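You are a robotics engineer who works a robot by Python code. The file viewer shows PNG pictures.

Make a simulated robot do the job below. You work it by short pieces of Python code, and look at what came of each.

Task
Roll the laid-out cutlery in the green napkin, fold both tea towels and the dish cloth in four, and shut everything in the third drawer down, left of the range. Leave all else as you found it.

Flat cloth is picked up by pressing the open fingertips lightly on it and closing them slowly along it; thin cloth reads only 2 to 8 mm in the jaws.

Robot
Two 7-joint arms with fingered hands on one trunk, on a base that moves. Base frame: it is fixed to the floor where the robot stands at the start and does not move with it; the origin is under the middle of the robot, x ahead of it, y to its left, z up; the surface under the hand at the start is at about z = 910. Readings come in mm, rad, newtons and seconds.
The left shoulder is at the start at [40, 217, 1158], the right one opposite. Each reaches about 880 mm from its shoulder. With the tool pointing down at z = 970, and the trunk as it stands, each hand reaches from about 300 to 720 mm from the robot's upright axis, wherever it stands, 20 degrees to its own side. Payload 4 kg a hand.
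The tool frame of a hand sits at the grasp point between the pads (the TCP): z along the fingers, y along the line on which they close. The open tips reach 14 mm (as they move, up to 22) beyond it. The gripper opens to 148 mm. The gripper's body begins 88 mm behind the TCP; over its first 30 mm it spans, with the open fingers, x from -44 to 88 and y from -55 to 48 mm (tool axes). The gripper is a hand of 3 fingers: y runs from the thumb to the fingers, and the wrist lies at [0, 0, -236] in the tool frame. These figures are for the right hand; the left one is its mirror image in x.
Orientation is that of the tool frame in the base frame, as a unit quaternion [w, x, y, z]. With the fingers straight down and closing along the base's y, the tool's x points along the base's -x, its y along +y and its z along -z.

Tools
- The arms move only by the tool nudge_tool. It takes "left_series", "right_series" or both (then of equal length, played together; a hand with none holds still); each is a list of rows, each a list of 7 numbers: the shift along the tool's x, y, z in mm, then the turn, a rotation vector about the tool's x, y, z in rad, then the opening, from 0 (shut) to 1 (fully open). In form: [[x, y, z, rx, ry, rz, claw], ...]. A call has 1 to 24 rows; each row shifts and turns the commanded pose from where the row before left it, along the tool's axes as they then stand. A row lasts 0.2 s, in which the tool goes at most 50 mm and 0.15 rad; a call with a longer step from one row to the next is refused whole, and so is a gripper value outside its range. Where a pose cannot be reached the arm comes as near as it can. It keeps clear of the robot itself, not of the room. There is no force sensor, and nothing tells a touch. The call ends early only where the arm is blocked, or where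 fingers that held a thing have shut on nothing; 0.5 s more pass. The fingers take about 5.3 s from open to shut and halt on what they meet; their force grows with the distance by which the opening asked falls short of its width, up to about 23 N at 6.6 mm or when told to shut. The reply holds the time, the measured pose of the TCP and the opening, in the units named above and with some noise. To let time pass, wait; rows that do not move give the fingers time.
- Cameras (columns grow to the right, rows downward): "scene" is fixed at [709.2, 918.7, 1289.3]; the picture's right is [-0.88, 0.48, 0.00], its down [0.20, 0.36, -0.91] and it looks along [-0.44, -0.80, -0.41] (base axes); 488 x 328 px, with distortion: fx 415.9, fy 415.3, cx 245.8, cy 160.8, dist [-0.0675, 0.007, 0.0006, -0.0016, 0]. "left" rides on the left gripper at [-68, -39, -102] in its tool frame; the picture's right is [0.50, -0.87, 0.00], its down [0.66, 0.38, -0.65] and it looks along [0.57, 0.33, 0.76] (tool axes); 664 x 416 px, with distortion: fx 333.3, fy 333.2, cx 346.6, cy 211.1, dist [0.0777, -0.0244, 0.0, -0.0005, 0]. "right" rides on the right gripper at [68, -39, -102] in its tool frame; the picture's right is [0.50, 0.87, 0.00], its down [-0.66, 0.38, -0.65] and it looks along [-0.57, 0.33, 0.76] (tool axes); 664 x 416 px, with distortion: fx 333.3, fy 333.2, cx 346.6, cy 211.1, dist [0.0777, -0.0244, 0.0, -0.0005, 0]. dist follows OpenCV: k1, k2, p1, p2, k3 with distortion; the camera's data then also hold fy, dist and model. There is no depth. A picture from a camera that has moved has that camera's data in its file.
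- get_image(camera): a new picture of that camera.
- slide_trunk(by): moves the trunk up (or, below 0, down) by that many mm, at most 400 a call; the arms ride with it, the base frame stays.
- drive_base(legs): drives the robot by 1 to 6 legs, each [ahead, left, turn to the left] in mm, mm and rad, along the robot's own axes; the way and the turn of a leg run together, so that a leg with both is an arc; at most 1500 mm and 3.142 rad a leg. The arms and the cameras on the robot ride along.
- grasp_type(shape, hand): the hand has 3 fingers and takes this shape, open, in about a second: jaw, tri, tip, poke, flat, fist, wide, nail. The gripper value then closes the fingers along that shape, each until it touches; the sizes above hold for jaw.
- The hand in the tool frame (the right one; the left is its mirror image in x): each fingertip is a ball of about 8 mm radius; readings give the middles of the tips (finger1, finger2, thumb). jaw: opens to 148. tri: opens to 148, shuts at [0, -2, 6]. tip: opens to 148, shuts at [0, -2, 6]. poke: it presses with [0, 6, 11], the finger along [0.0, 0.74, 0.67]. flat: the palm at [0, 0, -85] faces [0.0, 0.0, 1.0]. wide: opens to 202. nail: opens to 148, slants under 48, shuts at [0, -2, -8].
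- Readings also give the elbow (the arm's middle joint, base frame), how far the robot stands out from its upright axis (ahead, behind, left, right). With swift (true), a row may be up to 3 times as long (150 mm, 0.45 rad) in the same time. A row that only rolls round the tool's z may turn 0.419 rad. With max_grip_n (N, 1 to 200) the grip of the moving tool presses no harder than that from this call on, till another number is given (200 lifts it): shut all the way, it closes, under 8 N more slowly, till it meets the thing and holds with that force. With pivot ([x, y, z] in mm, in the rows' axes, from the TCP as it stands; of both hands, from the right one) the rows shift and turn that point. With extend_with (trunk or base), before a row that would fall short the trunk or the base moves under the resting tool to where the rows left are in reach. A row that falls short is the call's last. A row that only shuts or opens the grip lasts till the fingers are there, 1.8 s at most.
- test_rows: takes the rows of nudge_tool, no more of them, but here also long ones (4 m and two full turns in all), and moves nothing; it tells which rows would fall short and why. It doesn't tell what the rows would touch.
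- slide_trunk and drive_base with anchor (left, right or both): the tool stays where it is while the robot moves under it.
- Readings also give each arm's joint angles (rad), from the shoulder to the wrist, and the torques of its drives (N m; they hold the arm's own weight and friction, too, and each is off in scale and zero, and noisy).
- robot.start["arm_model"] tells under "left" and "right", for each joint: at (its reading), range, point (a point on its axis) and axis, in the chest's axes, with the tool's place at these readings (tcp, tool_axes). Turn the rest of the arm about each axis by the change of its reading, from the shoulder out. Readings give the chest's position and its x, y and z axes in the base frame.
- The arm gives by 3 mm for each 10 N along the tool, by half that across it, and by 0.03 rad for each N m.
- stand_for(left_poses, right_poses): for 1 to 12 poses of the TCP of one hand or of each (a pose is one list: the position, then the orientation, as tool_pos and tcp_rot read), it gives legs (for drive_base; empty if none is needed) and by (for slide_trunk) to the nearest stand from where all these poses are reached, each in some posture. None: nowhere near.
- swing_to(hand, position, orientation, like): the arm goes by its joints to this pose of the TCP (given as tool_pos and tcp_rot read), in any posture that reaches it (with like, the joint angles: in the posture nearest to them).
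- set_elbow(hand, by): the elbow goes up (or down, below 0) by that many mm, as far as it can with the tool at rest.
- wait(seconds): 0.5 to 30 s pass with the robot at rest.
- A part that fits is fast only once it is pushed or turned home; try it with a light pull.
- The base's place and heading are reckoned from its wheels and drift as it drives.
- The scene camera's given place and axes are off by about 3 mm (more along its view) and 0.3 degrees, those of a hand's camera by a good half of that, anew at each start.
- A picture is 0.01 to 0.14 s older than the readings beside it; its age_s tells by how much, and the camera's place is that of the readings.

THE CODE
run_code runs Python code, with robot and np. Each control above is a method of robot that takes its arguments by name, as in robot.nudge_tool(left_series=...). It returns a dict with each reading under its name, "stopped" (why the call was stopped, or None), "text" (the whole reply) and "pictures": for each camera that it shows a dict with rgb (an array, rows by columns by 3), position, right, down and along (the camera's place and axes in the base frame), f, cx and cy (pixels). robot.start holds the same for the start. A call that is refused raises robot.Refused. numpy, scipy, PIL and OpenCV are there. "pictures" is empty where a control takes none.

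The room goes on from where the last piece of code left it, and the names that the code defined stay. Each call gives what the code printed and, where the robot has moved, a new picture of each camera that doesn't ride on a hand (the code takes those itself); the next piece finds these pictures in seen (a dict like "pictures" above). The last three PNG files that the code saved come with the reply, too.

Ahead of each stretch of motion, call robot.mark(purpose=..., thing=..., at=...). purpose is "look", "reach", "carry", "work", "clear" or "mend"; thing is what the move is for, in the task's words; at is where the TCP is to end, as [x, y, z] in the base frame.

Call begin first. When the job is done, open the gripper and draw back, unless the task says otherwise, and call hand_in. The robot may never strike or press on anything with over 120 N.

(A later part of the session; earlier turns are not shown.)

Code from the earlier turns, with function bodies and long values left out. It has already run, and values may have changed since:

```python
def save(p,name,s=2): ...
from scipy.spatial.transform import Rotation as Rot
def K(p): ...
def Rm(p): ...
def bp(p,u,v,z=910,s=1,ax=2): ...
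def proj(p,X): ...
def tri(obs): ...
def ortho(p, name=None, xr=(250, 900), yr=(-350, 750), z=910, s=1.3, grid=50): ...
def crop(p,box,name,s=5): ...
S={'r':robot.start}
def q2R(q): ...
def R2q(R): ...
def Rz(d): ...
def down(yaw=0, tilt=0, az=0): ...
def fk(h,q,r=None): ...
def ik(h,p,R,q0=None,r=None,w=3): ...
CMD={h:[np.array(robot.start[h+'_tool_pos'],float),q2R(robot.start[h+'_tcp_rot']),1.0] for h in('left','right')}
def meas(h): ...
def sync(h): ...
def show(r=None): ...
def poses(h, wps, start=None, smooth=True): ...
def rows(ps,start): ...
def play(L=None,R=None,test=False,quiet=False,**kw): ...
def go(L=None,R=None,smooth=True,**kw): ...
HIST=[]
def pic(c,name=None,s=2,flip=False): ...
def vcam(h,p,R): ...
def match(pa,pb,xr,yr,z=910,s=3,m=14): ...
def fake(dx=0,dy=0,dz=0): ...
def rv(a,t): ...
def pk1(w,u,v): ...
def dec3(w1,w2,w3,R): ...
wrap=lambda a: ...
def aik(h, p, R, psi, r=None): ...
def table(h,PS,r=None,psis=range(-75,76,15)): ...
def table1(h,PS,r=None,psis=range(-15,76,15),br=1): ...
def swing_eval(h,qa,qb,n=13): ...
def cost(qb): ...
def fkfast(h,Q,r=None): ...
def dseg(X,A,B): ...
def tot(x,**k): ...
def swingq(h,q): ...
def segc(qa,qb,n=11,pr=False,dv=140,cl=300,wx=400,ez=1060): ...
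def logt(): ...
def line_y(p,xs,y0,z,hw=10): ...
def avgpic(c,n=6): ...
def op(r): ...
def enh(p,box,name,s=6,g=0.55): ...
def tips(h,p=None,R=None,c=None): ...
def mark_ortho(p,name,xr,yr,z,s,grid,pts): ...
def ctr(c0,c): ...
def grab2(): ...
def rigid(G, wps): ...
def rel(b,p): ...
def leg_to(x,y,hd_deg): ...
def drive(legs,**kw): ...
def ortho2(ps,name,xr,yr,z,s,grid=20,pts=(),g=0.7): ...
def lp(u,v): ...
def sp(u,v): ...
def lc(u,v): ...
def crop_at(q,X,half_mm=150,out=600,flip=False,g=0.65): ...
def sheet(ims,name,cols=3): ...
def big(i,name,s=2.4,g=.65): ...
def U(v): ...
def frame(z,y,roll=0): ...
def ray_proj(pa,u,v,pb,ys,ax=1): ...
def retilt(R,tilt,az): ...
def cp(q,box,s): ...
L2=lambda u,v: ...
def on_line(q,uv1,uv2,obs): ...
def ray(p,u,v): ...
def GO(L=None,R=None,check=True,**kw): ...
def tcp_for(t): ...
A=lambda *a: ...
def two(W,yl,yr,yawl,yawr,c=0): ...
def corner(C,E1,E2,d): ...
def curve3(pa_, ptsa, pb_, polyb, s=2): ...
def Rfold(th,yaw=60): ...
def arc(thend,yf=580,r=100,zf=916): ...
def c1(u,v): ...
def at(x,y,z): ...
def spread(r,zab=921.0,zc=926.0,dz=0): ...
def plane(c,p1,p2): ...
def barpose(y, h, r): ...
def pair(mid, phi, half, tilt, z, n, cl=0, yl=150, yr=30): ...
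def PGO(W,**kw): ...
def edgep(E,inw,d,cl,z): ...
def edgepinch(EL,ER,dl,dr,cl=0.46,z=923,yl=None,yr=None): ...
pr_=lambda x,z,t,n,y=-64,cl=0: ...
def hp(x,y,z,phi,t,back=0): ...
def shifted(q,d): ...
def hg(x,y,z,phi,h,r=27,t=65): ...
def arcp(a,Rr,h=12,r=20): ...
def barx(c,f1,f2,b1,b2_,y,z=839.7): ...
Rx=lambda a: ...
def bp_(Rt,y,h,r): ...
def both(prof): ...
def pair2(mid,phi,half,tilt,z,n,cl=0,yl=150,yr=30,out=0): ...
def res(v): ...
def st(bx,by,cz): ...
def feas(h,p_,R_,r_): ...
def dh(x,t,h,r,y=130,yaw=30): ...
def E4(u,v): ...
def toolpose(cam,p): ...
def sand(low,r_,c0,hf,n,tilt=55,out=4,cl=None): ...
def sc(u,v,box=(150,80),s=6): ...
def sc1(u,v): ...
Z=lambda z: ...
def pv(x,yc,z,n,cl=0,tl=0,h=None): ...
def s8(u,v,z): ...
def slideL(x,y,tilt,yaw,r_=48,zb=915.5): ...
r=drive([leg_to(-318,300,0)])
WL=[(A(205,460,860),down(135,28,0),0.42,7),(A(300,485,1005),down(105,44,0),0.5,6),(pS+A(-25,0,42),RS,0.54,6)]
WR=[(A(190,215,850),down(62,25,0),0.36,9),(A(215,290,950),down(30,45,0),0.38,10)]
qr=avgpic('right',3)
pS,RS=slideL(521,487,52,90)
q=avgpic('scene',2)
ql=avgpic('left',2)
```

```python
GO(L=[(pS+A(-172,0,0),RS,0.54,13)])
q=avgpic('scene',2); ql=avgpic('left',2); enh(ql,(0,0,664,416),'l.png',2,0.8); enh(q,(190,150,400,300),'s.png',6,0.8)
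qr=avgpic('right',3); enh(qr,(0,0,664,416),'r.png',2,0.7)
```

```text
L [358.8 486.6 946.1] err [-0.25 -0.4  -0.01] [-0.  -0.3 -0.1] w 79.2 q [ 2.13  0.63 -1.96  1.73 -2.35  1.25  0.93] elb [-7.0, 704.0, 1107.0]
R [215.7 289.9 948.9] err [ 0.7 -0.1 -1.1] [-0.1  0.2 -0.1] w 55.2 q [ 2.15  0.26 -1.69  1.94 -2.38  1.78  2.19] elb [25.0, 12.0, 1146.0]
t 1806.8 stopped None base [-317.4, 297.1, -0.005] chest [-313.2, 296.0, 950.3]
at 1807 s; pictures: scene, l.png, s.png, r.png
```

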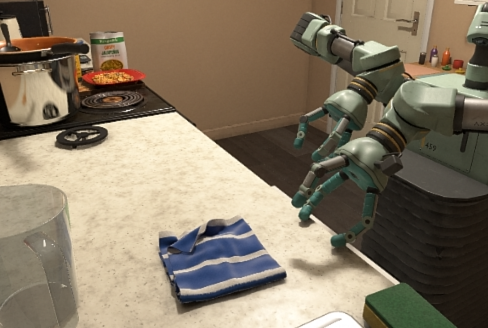

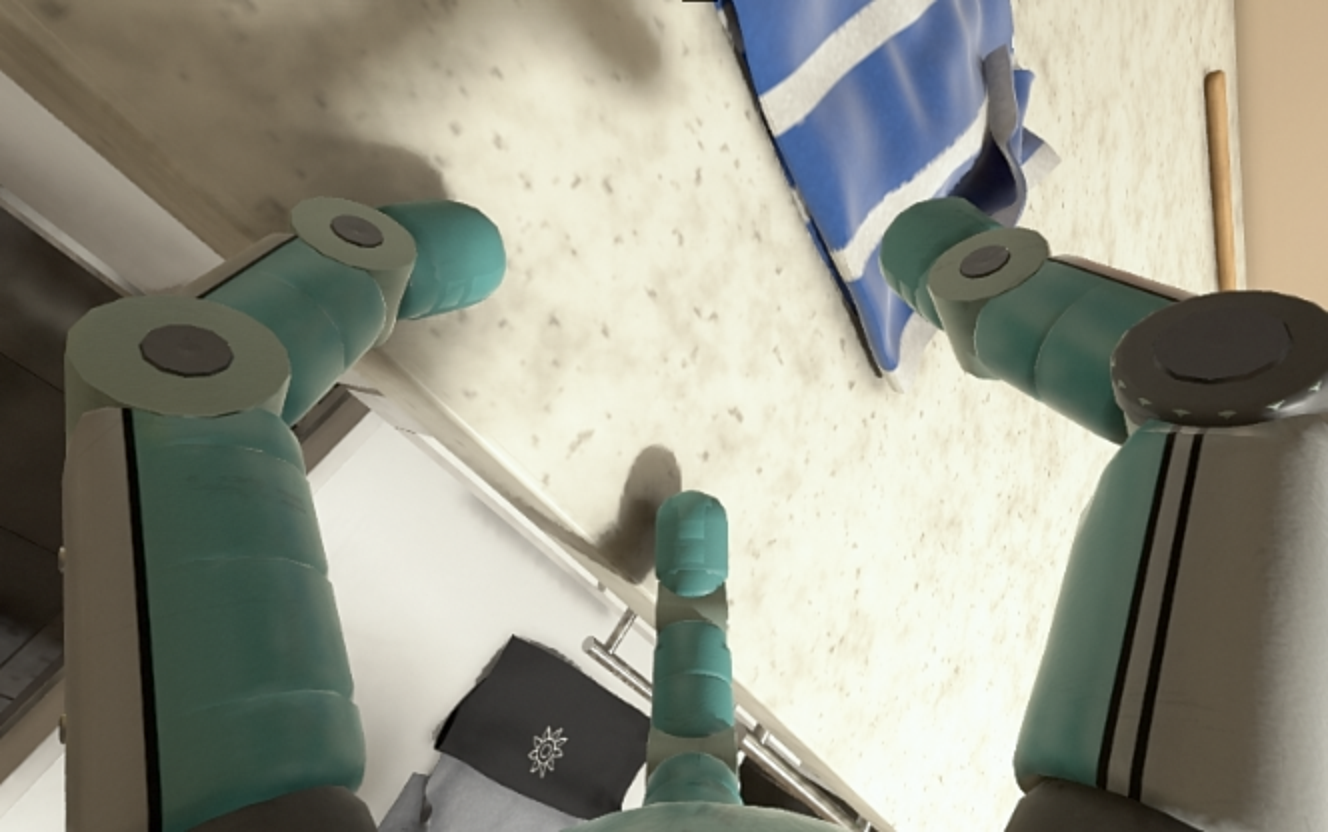

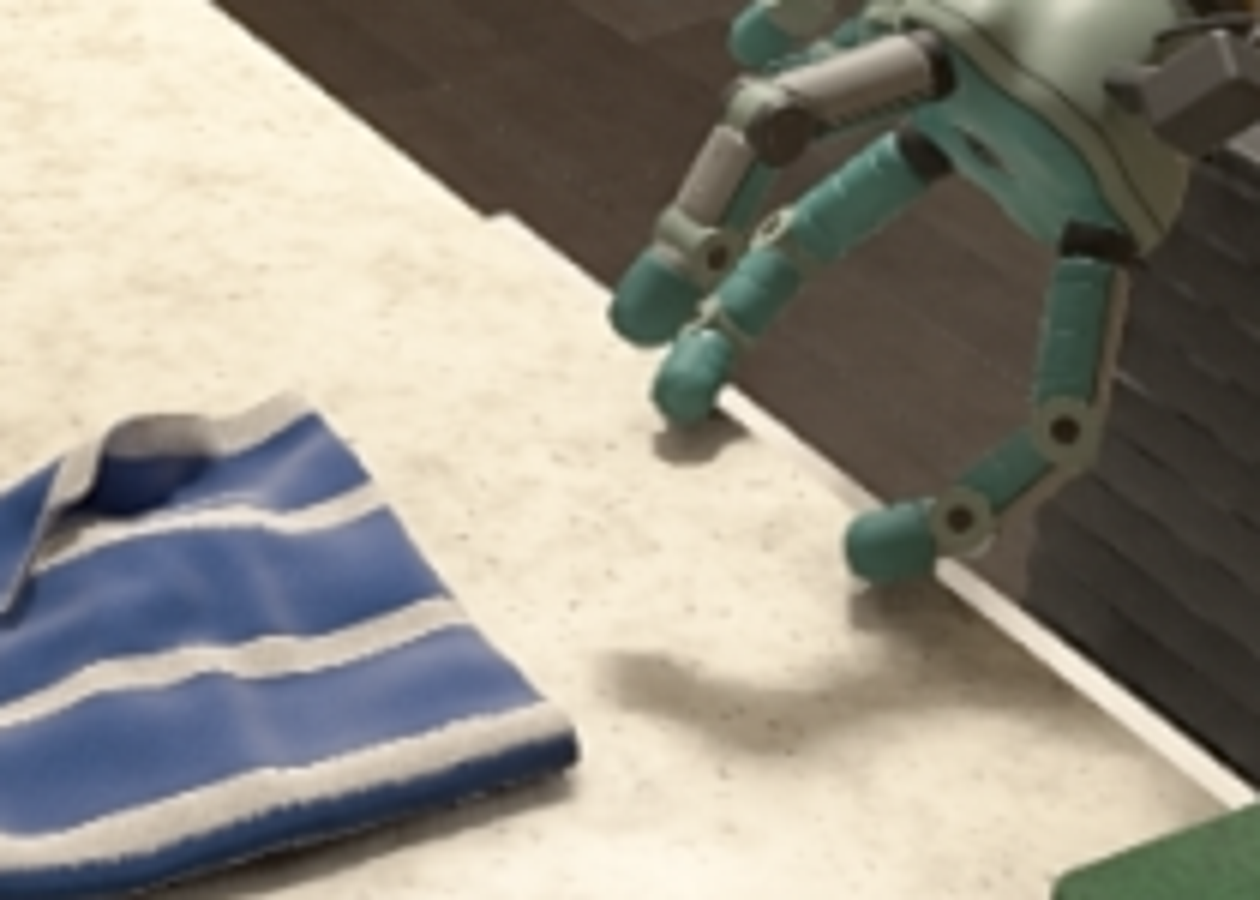

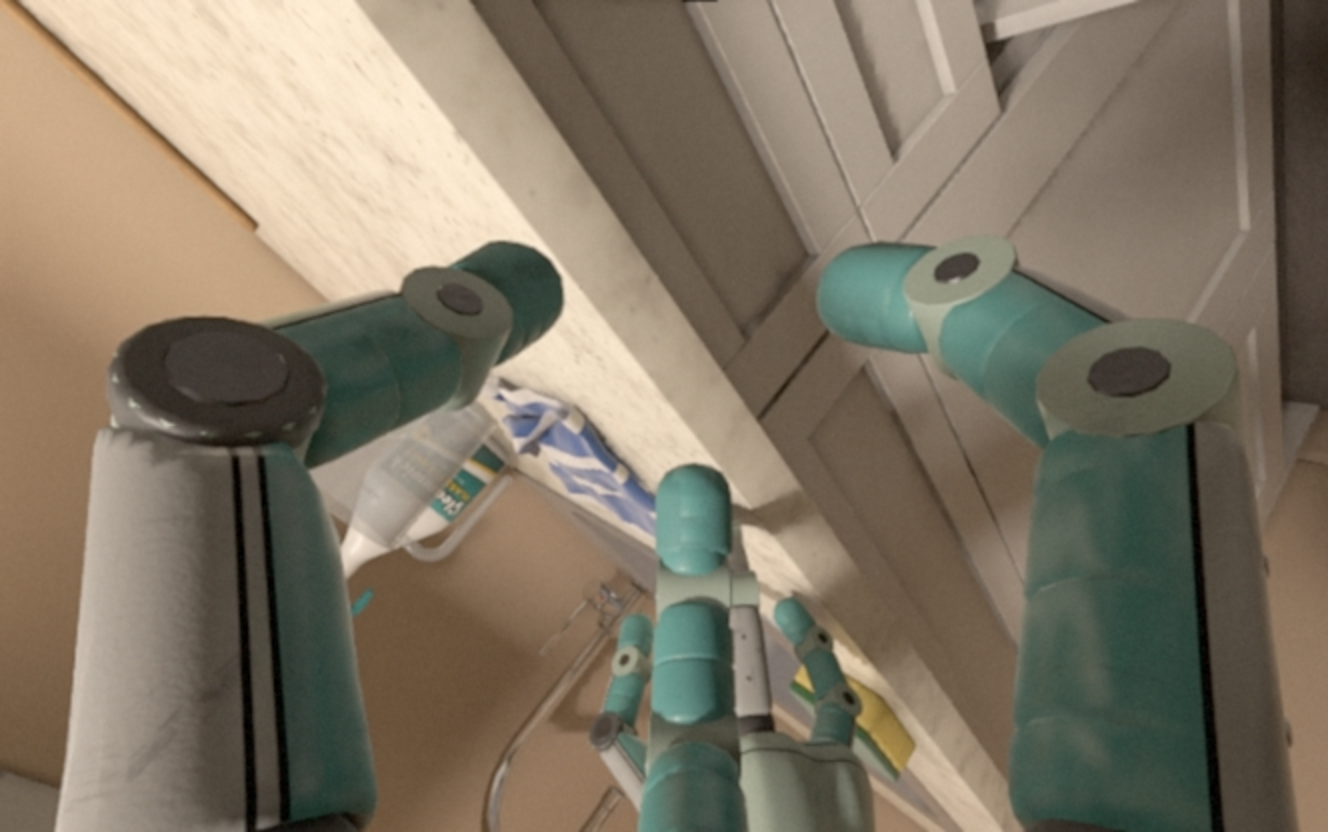

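```python
print(S['r']['left_fingertips']); print(tips('left'))
print('edge',np.round(bp(ql,420,385,912,2)),np.round(bp(ql,620,555,912,2)),np.round(bp(ql,100,130,912,2)))
print('near edge',[np.round(bp(ql,u,v,916,2)[:2]).tolist() for u,v in [(720,5),(765,120),(805,215),(850,295),(882,375)]])
print('scene',[np.round(bp(q,190+u/6,150+v/6,918)[:2]).tolist() for u,v in [(295,395),(380,490),(455,605),(575,745)]], np.round(bp(q,190+345/6,150+110/6,912)))
ortho2([ql,q],'o.png',(310,660),(360,600),918,2.2,g=0.7)
```

```text
[[-41.2, 23.7, 6.2], [40.5, 23.3, 6.1], [0.1, -47.4, 5.9]]
[[349.01 445.47 923.52]
 [349.01 528.53 923.52]
 [393.3  487.   980.21]]
edge [331. 513. 912.] [334. 449. 912.] [327. 567. 912.]
near edge [[446.0, 525.0], [443.0, 497.0], [441.0, 468.0], [444.0, 436.0], [441.0, 402.0]]
scene [[431.0, 393.0], [434.0, 445.0], [443.0, 497.0], [446.0, 555.0]] [323. 228. 912.]
at 1807 s; pictures: o.png
```

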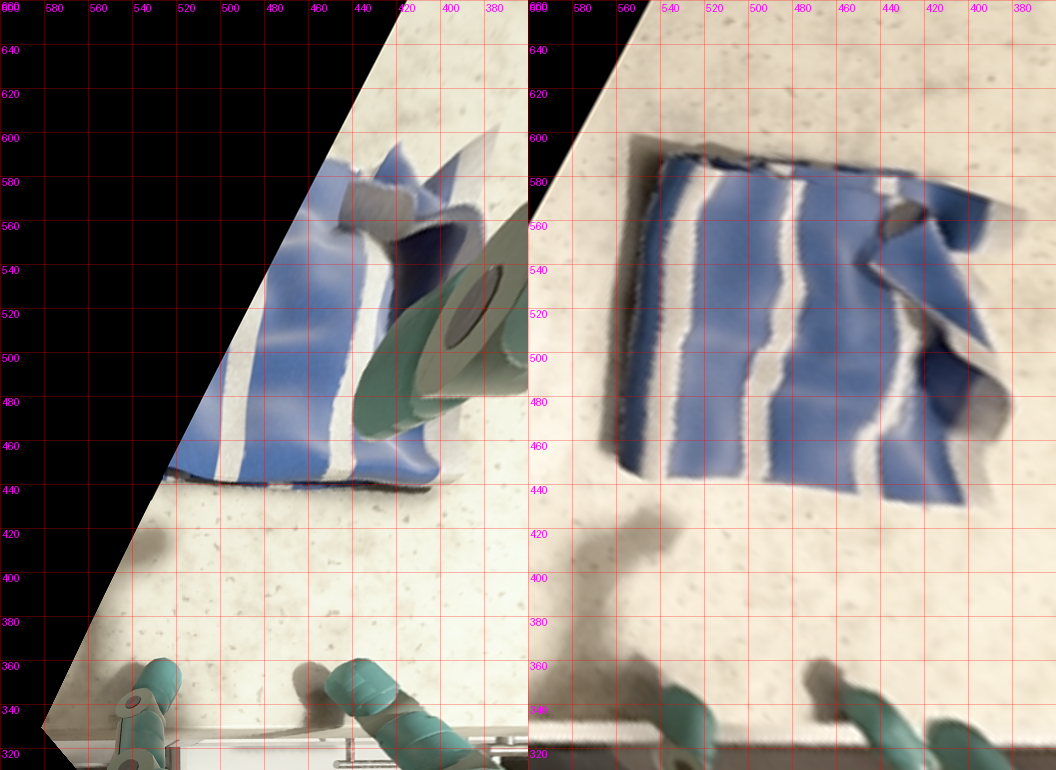

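```python
robot.mark(purpose='mend',thing='dish cloth',at=[494,490,943])
pS,RS=slideL(483,490,52,90,zb=912.3)
GO(L=[(A(395,488,968),RS,0.54,2),(pS+A(-12,0,26),RS,0.54,3),(pS+A(0,0,10),RS,0.54,2),(pS,RS,0.54,3)])
robot.mark(purpose='work',thing='dish cloth',at=(pS+A(-141,0,0)).round().tolist())
GO(L=[(pS+A(-50,0,0),RS,0.54,6)])
q=avgpic('scene',2); ql=avgpic('left',2); enh(ql,(0,0,664,416),'l.png',2,0.8); enh(q,(150,170,370,328),'s.png',6,0.8)
print(S['r']['left_fingertips'])
```

```text
L [492.7 489.1 944.3] err [-0.35 -0.9   1.39] [-0.  -0.3 -0.2] w 79.2 q [ 1.93  0.38 -1.85  1.   -2.09  1.04  0.5 ] elb [55.0, 618.0, 1065.0]
R [215.6 289.6 949. ] err [ 0.6 -0.4 -1. ] [-0.1  0.2 -0.1] w 55.2 q [ 2.15  0.26 -1.69  1.94 -2.38  1.78  2.19] elb [25.0, 12.0, 1146.0]
t 1809.4 stopped None base [-317.4, 297.1, -0.005] chest [-312.9, 295.8, 950.3]
L [442.2 489.5 944.5] err [-0.85 -0.5   1.59] [-0.  -0.3 -0.2] w 79.7 q [ 2.02  0.5  -1.93  1.33 -2.2   1.1   0.72] elb [30.0, 660.0, 1087.0]
R [215.7 289.7 948.9] err [ 0.7 -0.3 -1.1] [-0.1  0.2 -0.1] w 55.2 q [ 2.15  0.26 -1.69  1.94 -2.38  1.78  2.19] elb [25.0, 12.0, 1146.0]
t 1811.2 stopped None base [-317.4, 297.1, -0.005] chest [-313.0, 295.9, 950.7]
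[[-41.2, 23.7, 6.2], [40.7, 24.7, 6.0], [0.1, -47.4, 5.9]]
at 1811 s; pictures: scene, l.png, s.png
```

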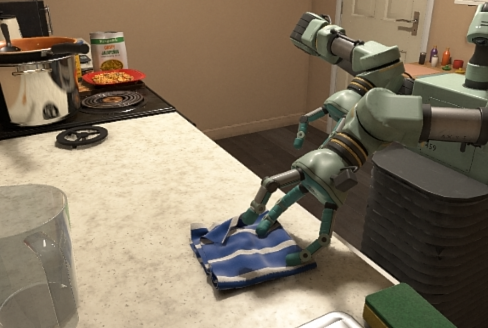

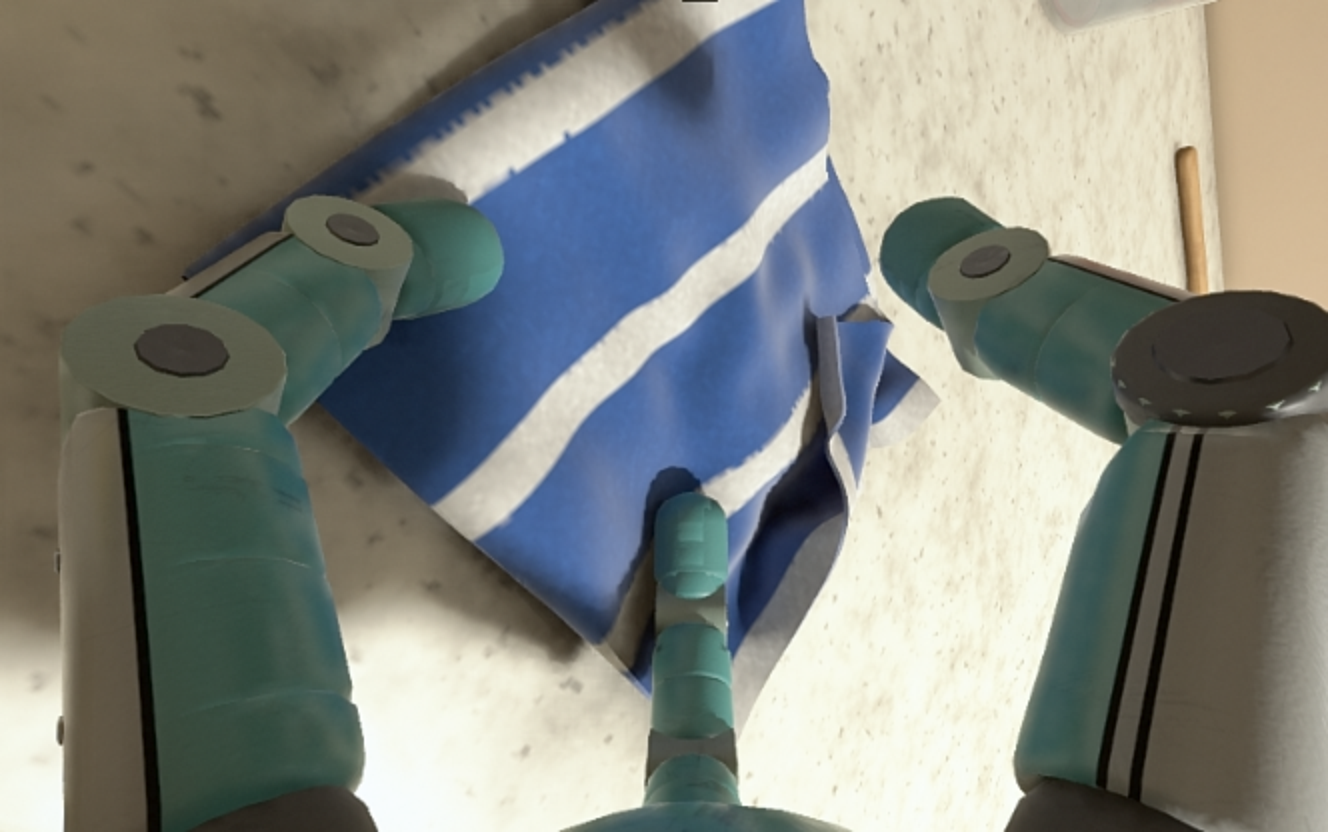

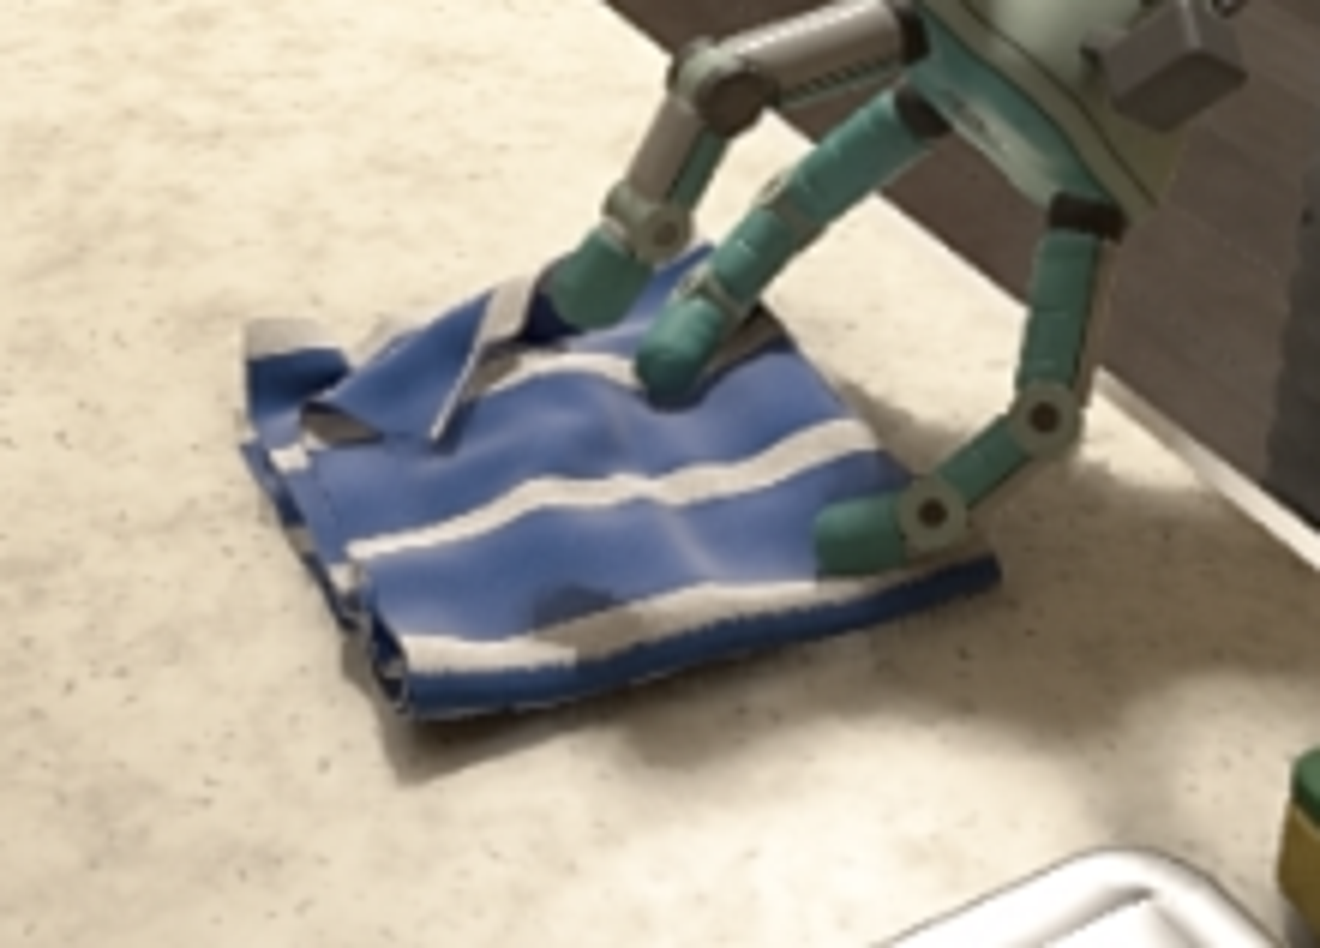

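```python
q=avgpic('scene',4)
ortho2([ql,q],'o.png',(340,580),(360,600),918,3,g=0.7)
qr=avgpic('right',4); enh(qr,(230,180,400,350),'r.png',6,0.7)
```

```text
at 1811 s; pictures: o.png, r.png
```

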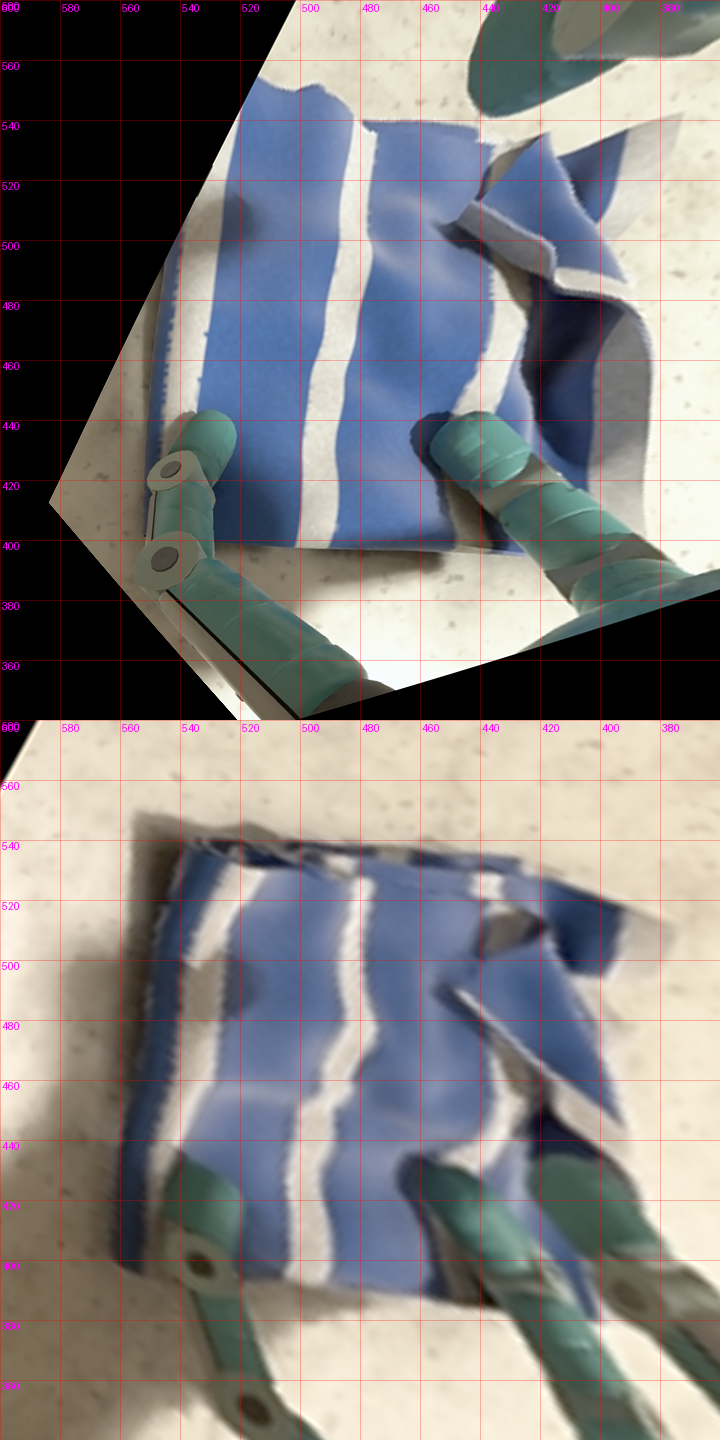

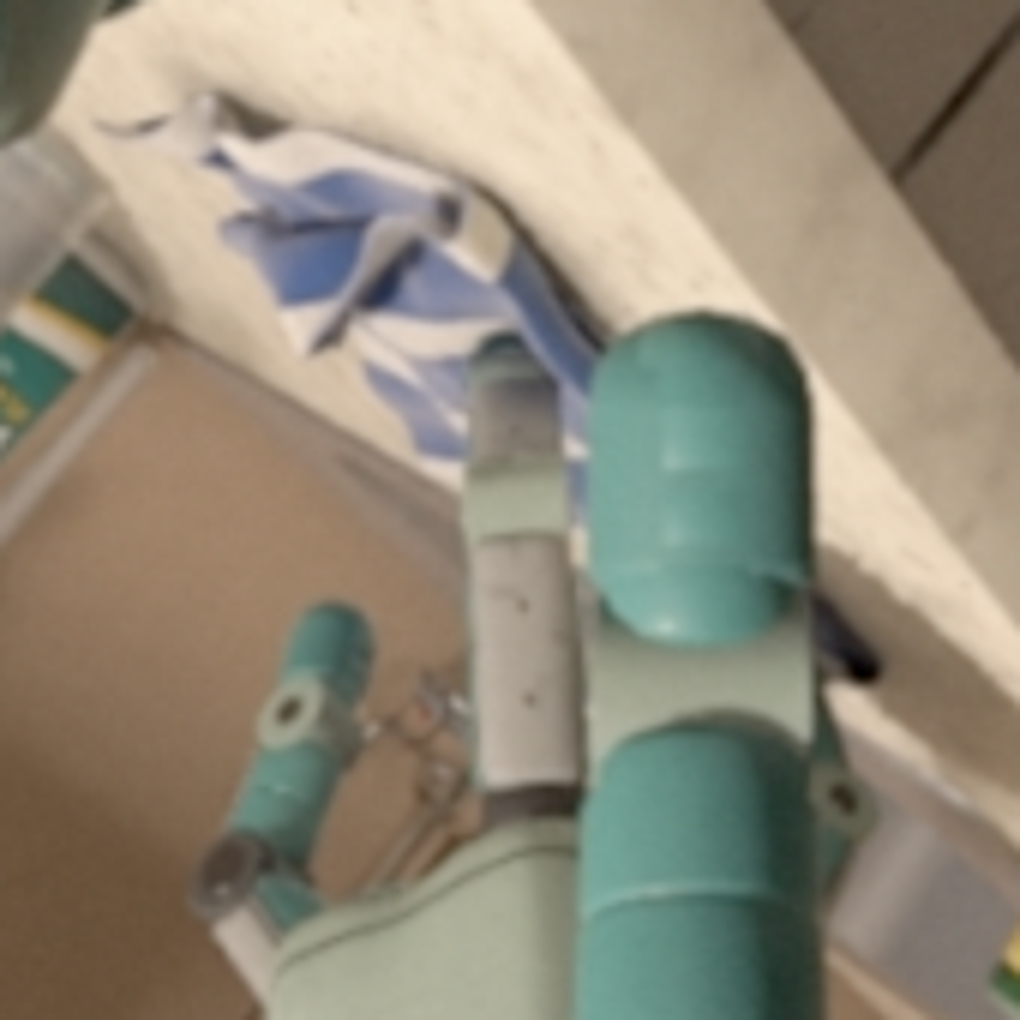

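```python
GO(L=[(pS+A(-142,0,0),RS,0.54,10)])
robot.mark(purpose='reach',thing='dish cloth',at=[255,490,950])
wl,wr=pair2((250,490),0,56,52,950,7,cl=0.4,out=13)
GO(L=[(pS+A(-144,0,18),RS,0.54,2),(A(310,510,990),down(108,48,0),0.48,3),wl],R=[(None,None,None,4),(wr[0],wr[1],wr[2],8)])
q=avgpic('scene',3); ql=avgpic('left',3); enh(ql,(0,0,664,416),'l.png',2,0.8); enh(q,(210,160,400,310),'s.png',6,0.8)
qr=avgpic('right',4); enh(qr,(0,0,664,416),'r.png',2,0.7)
```

```text
L [350.6 489.8 943.8] err [-0.45 -0.2   0.89] [-0.  -0.3 -0.2] w 79.2 q [ 2.13  0.65 -1.95  1.77 -2.37  1.26  0.94] elb [-10.0, 711.0, 1106.0]
R [215.7 289.8 949. ] err [ 0.7 -0.2 -1. ] [-0.1  0.2 -0.1] w 55.2 q [ 2.15  0.26 -1.7   1.94 -2.38  1.78  2.19] elb [25.0, 12.0, 1146.0]
t 1813.8 stopped None base [-317.4, 297.1, -0.005] chest [-313.4, 296.0, 950.7]
L [248.6 546.1 950.4] err [-1.4  0.1  0.4] [-0.  -0.1  0.1] w 58.8 q [ 2.06  1.04 -1.69  2.14 -2.37  1.38  2.  ] elb [-88.0, 810.0, 1049.0]
R [250.1 434.1 949.4] err [ 0.1  0.1 -0.6] [-0.2  0.1 -0. ] w 58.1 q [ 2.02 -0.04 -1.64  1.64 -2.58  1.7   2.4 ] elb [50.0, 121.0, 1109.0]
t 1817.5 stopped None base [-317.4, 297.1, -0.005] chest [-313.6, 297.2, 951.2]
at 1818 s; pictures: scene, l.png, s.png, r.png
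```

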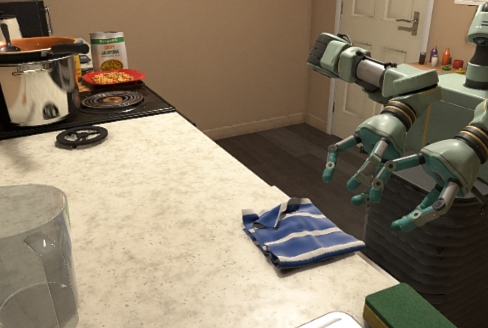

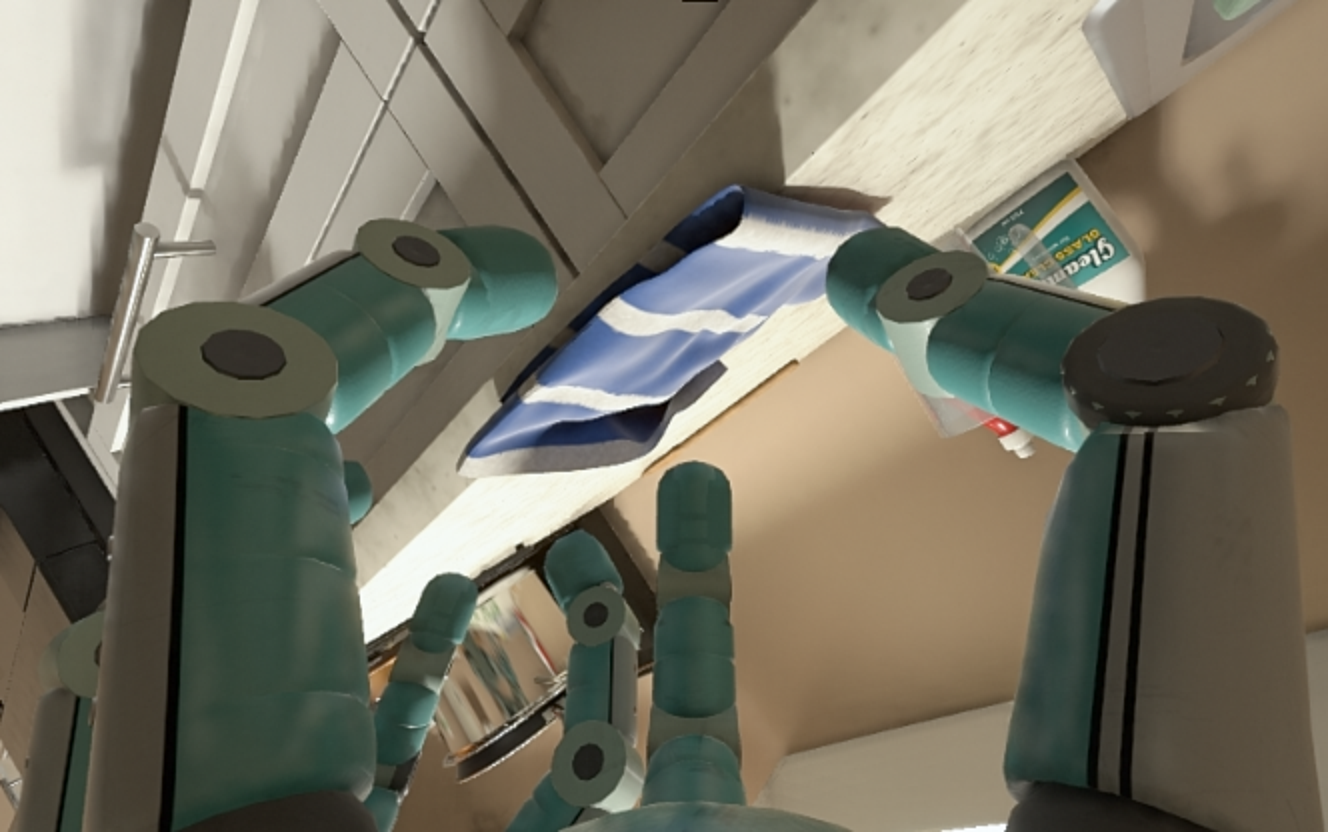

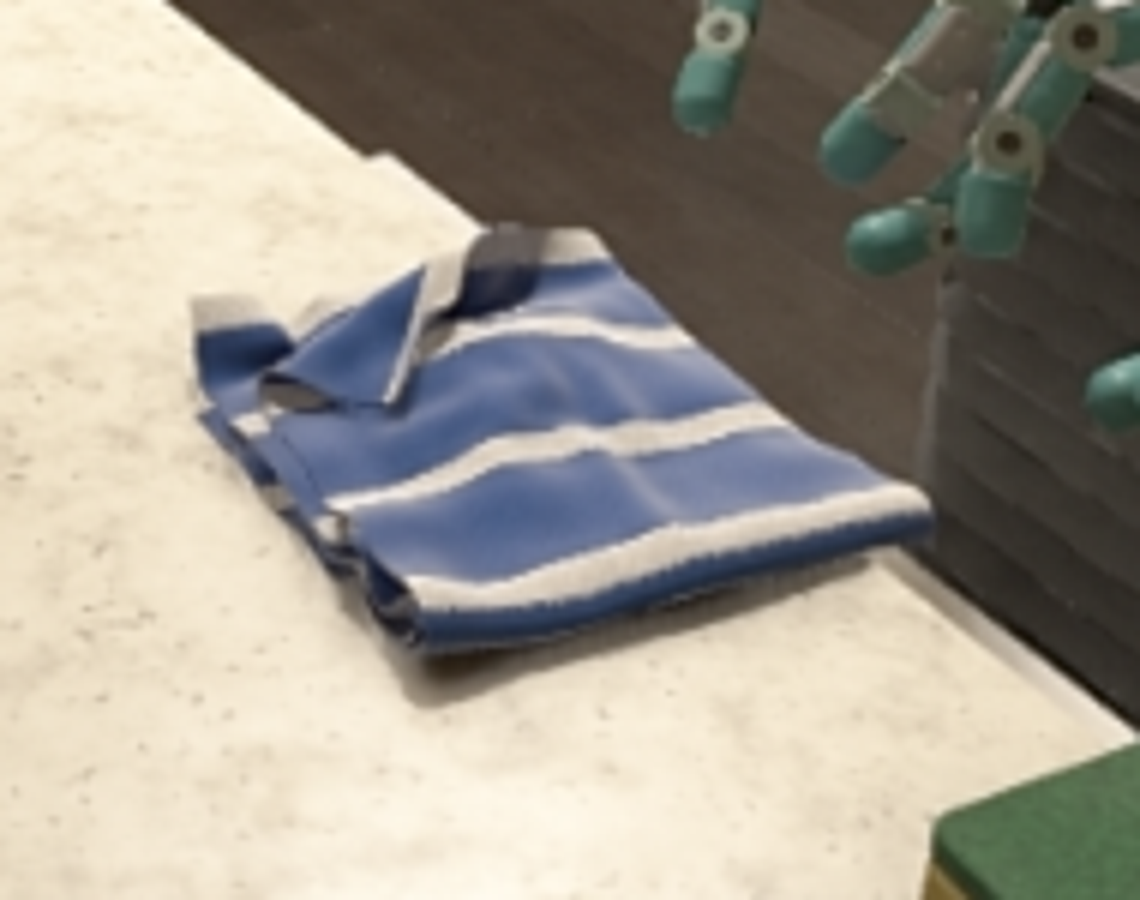

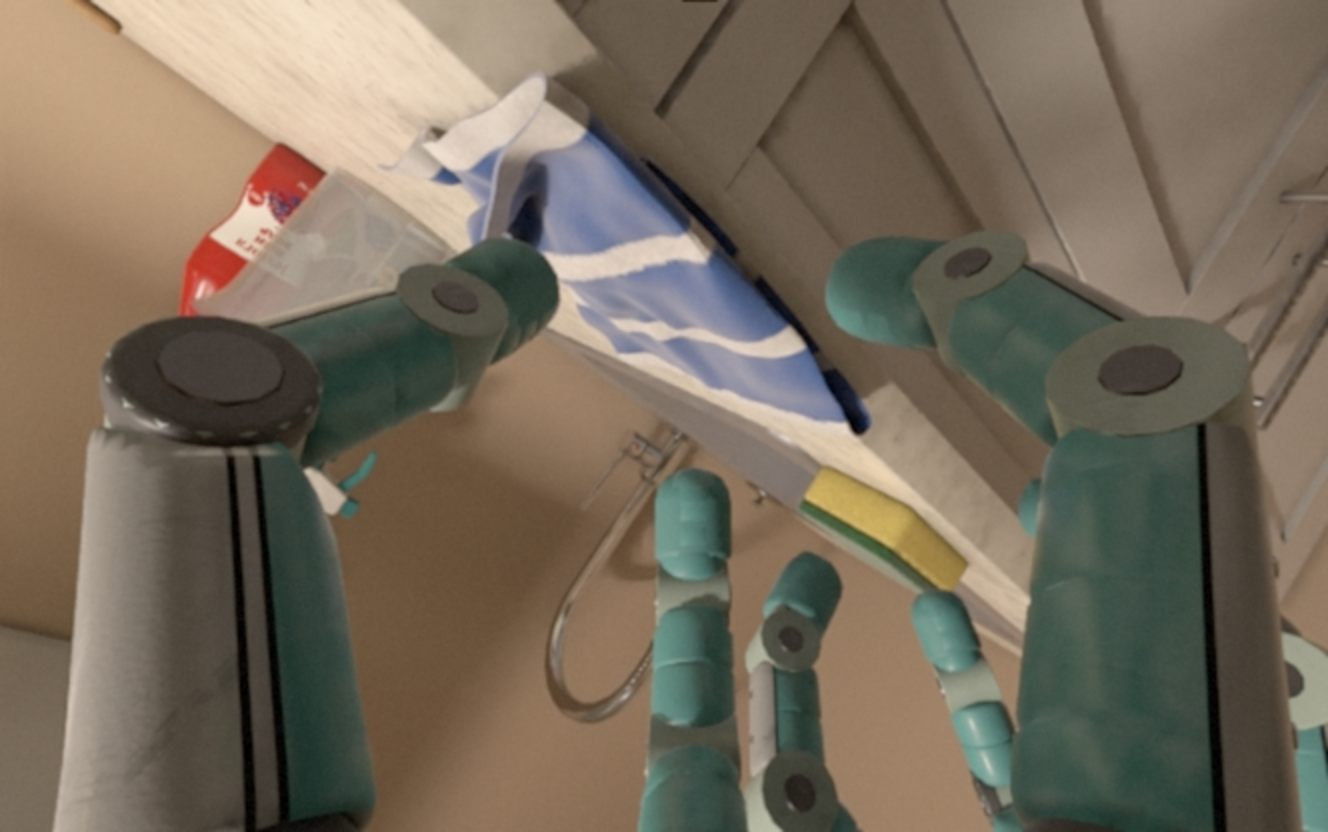

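```python
for nm,a,b in [('top R corner',(460,468),(542,73)),('top stripe1',(530,390),(706,250)),('top stripe2',(601,311),(800,340)),('spine',(738,186),(865,428)),('low R corner',(502,400),(643,158)),('low stripe1',(560,338),(748,265)),('low stripe2',(650,258),(822,356))]:
    X,e=tri([(ql,*a,2),(qr,*b,2)]); print(nm,np.round(X),e)
print('edge',np.round(bp(qr,440,40,912,2)),np.round(bp(ql,900,80,912,2)),np.round(bp(ql,400,550,912,2)), 'bottom',np.round(bp(qr,597,57,331,2,ax=0)))
enh(ql,(210,80,450,250),'e1.png',5,0.55); enh(qr,(190,20,450,230),'e2.png',5,0.55)
```

```text
top R corner [303. 392. 910.] [0.7, 0.7]
top stripe1 [303. 451. 910.] [0.9, 0.9]
top stripe2 [302. 496. 909.] [0.9, 0.9]
spine [308. 552. 911.] [2.1, 2.1]
low R corner [312. 425. 901.] [0.9, 0.9]
low stripe1 [310. 469. 902.] [0.5, 0.5]
low stripe2 [311. 516. 904.] [0.4, 0.4]
edge [330. 376. 912.] [330. 593. 912.] [324. 284. 912.] bottom [331. 407. 885.]
at 1818 s; pictures: e1.png, e2.png
```

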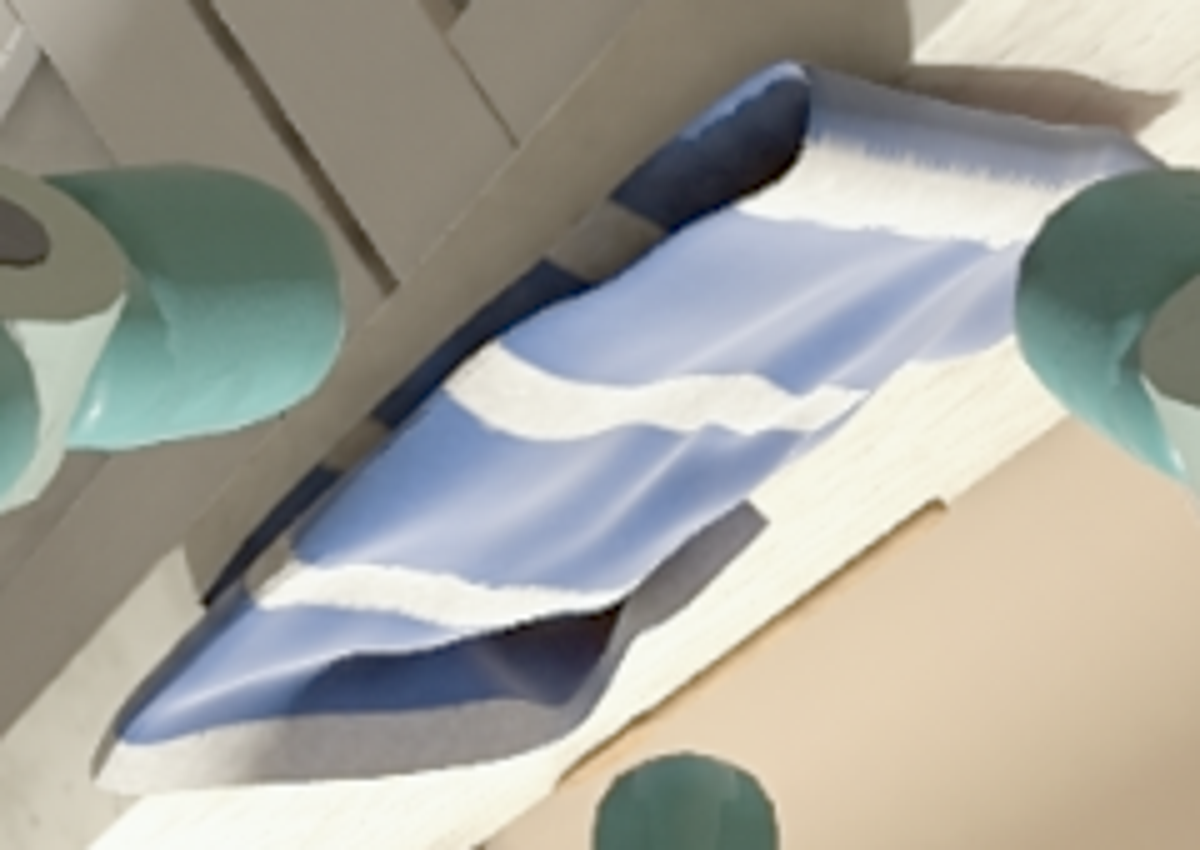

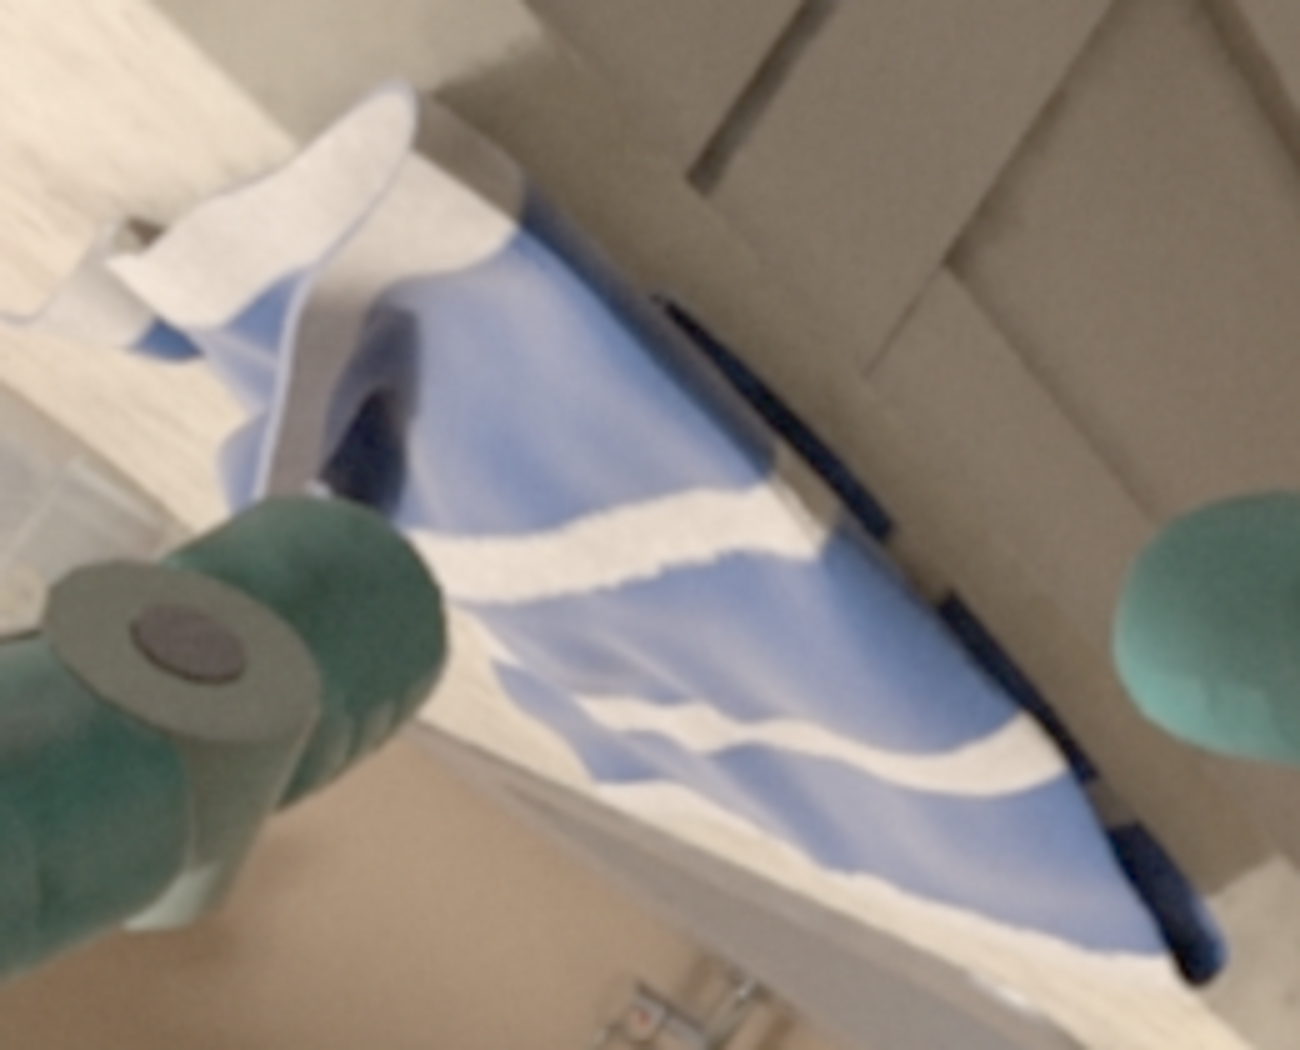

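```python
def knuck(p,h,u,v,off=9):
    t_,Rt=CMD[h][0],CMD[h][1]
    d=Rt.T@ray(p,(u+.5)/2-.5,(v+.5)/2-.5); o=Rt.T@(np.array(p['position'])-t_)
    out=[]
    for az in (30,150,270):
        e=A(np.cos(np.radians(az)),np.sin(np.radians(az)),0); n=np.cross(A(0,0,1),e)
        s=np.sign(n@o); k=(s*off-n@o)/(n@d); X=o+k*d
        if k>0 and X@e>10 and abs(n@o)>20: out.append((az,round(X@e,1),round(X[2],1)))
    return out
print('claw .4',knuck(ql,'left',240,352),knuck(ql,'left',413,250),knuck(ql,'left',1160,345),knuck(ql,'left',927,283))
for i in range(len(HIST)-1,0,-1):
    pass
```

```text
claw .4 [(150, np.float64(59.3), np.float64(-45.1))] [(150, np.float64(51.5), np.float64(-13.8))] [(270, np.float64(61.0), np.float64(-45.0))] [(270, np.float64(44.5), np.float64(-16.7))]
at 1818 s; pictures: none, as the robot has not moved
```

```python
def Rlean(yaw,tilt,lean):
    return Rot.from_rotvec(A(0,-1,0)*np.radians(tilt)).as_matrix()@Rx(lean)@down(yaw)
def pair3(x,yc,half,tilt,z,n,cl=0,lean=18):
    return (A(x,yc+half,z),Rlean(150,tilt,-lean),cl,n),(A(x,yc-half,z),Rlean(30,tilt,lean),cl,n)
def sand3(low,r_,yc,half,n,tilt=57,lean=18,cl=None):
    t=np.radians(tilt); k=6*np.cos(np.radians(lean))
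    return pair3(low[0]-k*np.sin(t)+r_*np.cos(t),yc,half,tilt,low[1]+k*np.cos(t)+r_*np.sin(t),n,(r_-8)/74 if cl is None else cl,lean)
w=sand3((319,889),36,483,53,1)
print(np.round(w[0][1][:,2],2),np.round(tips('left',w[0][0],w[0][1],w[0][2])),np.round(tips('right',w[1][0],w[1][1],w[1][2])))
robot.mark(purpose='reach',thing='dish cloth',at=[320,483,921])
yc=483
PGO([sand3((268,893),37,486,55,3),sand3((300,889),37,yc,54,3),sand3((318,889),37,yc,54,2)],max_grip_n=15)
q=avgpic('scene',2); ql=avgpic('left',3); enh(ql,(0,0,664,416),'l.png',2,0.7); enh(q,(210,160,400,310),'s.png',6,0.8)
qr=avgpic('right',3); enh(qr,(0,0,664,416),'r.png',2,0.6)
```

```text
[ 0.8  -0.31 -0.52] [[340. 504. 940.]
 [319. 534. 889.]
 [356. 564. 929.]] [[319. 432. 889.]
 [340. 462. 940.]
 [356. 402. 929.]]
L [332.6 536.4 923.2] err [-0.77 -0.6   0.06] [-0.2 -0.1  0.2] w 58.6 q [ 1.87  0.99 -1.68  1.86 -2.24  0.93  1.74] elb [-60.0, 800.0, 1016.0]
R [332.6 429.1 922.9] err [-0.77  0.1  -0.24] [-0.2  0.1 -0.2] w 58.1 q [ 1.86  0.07 -1.66  1.52 -2.64  1.32  2.21] elb [74.0, 84.0, 1054.0]
t 1819.7 stopped None base [-317.4, 297.1, -0.005] chest [-313.1, 296.9, 951.3]
at 1820 s; pictures: scene, l.png, s.png, r.png
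```

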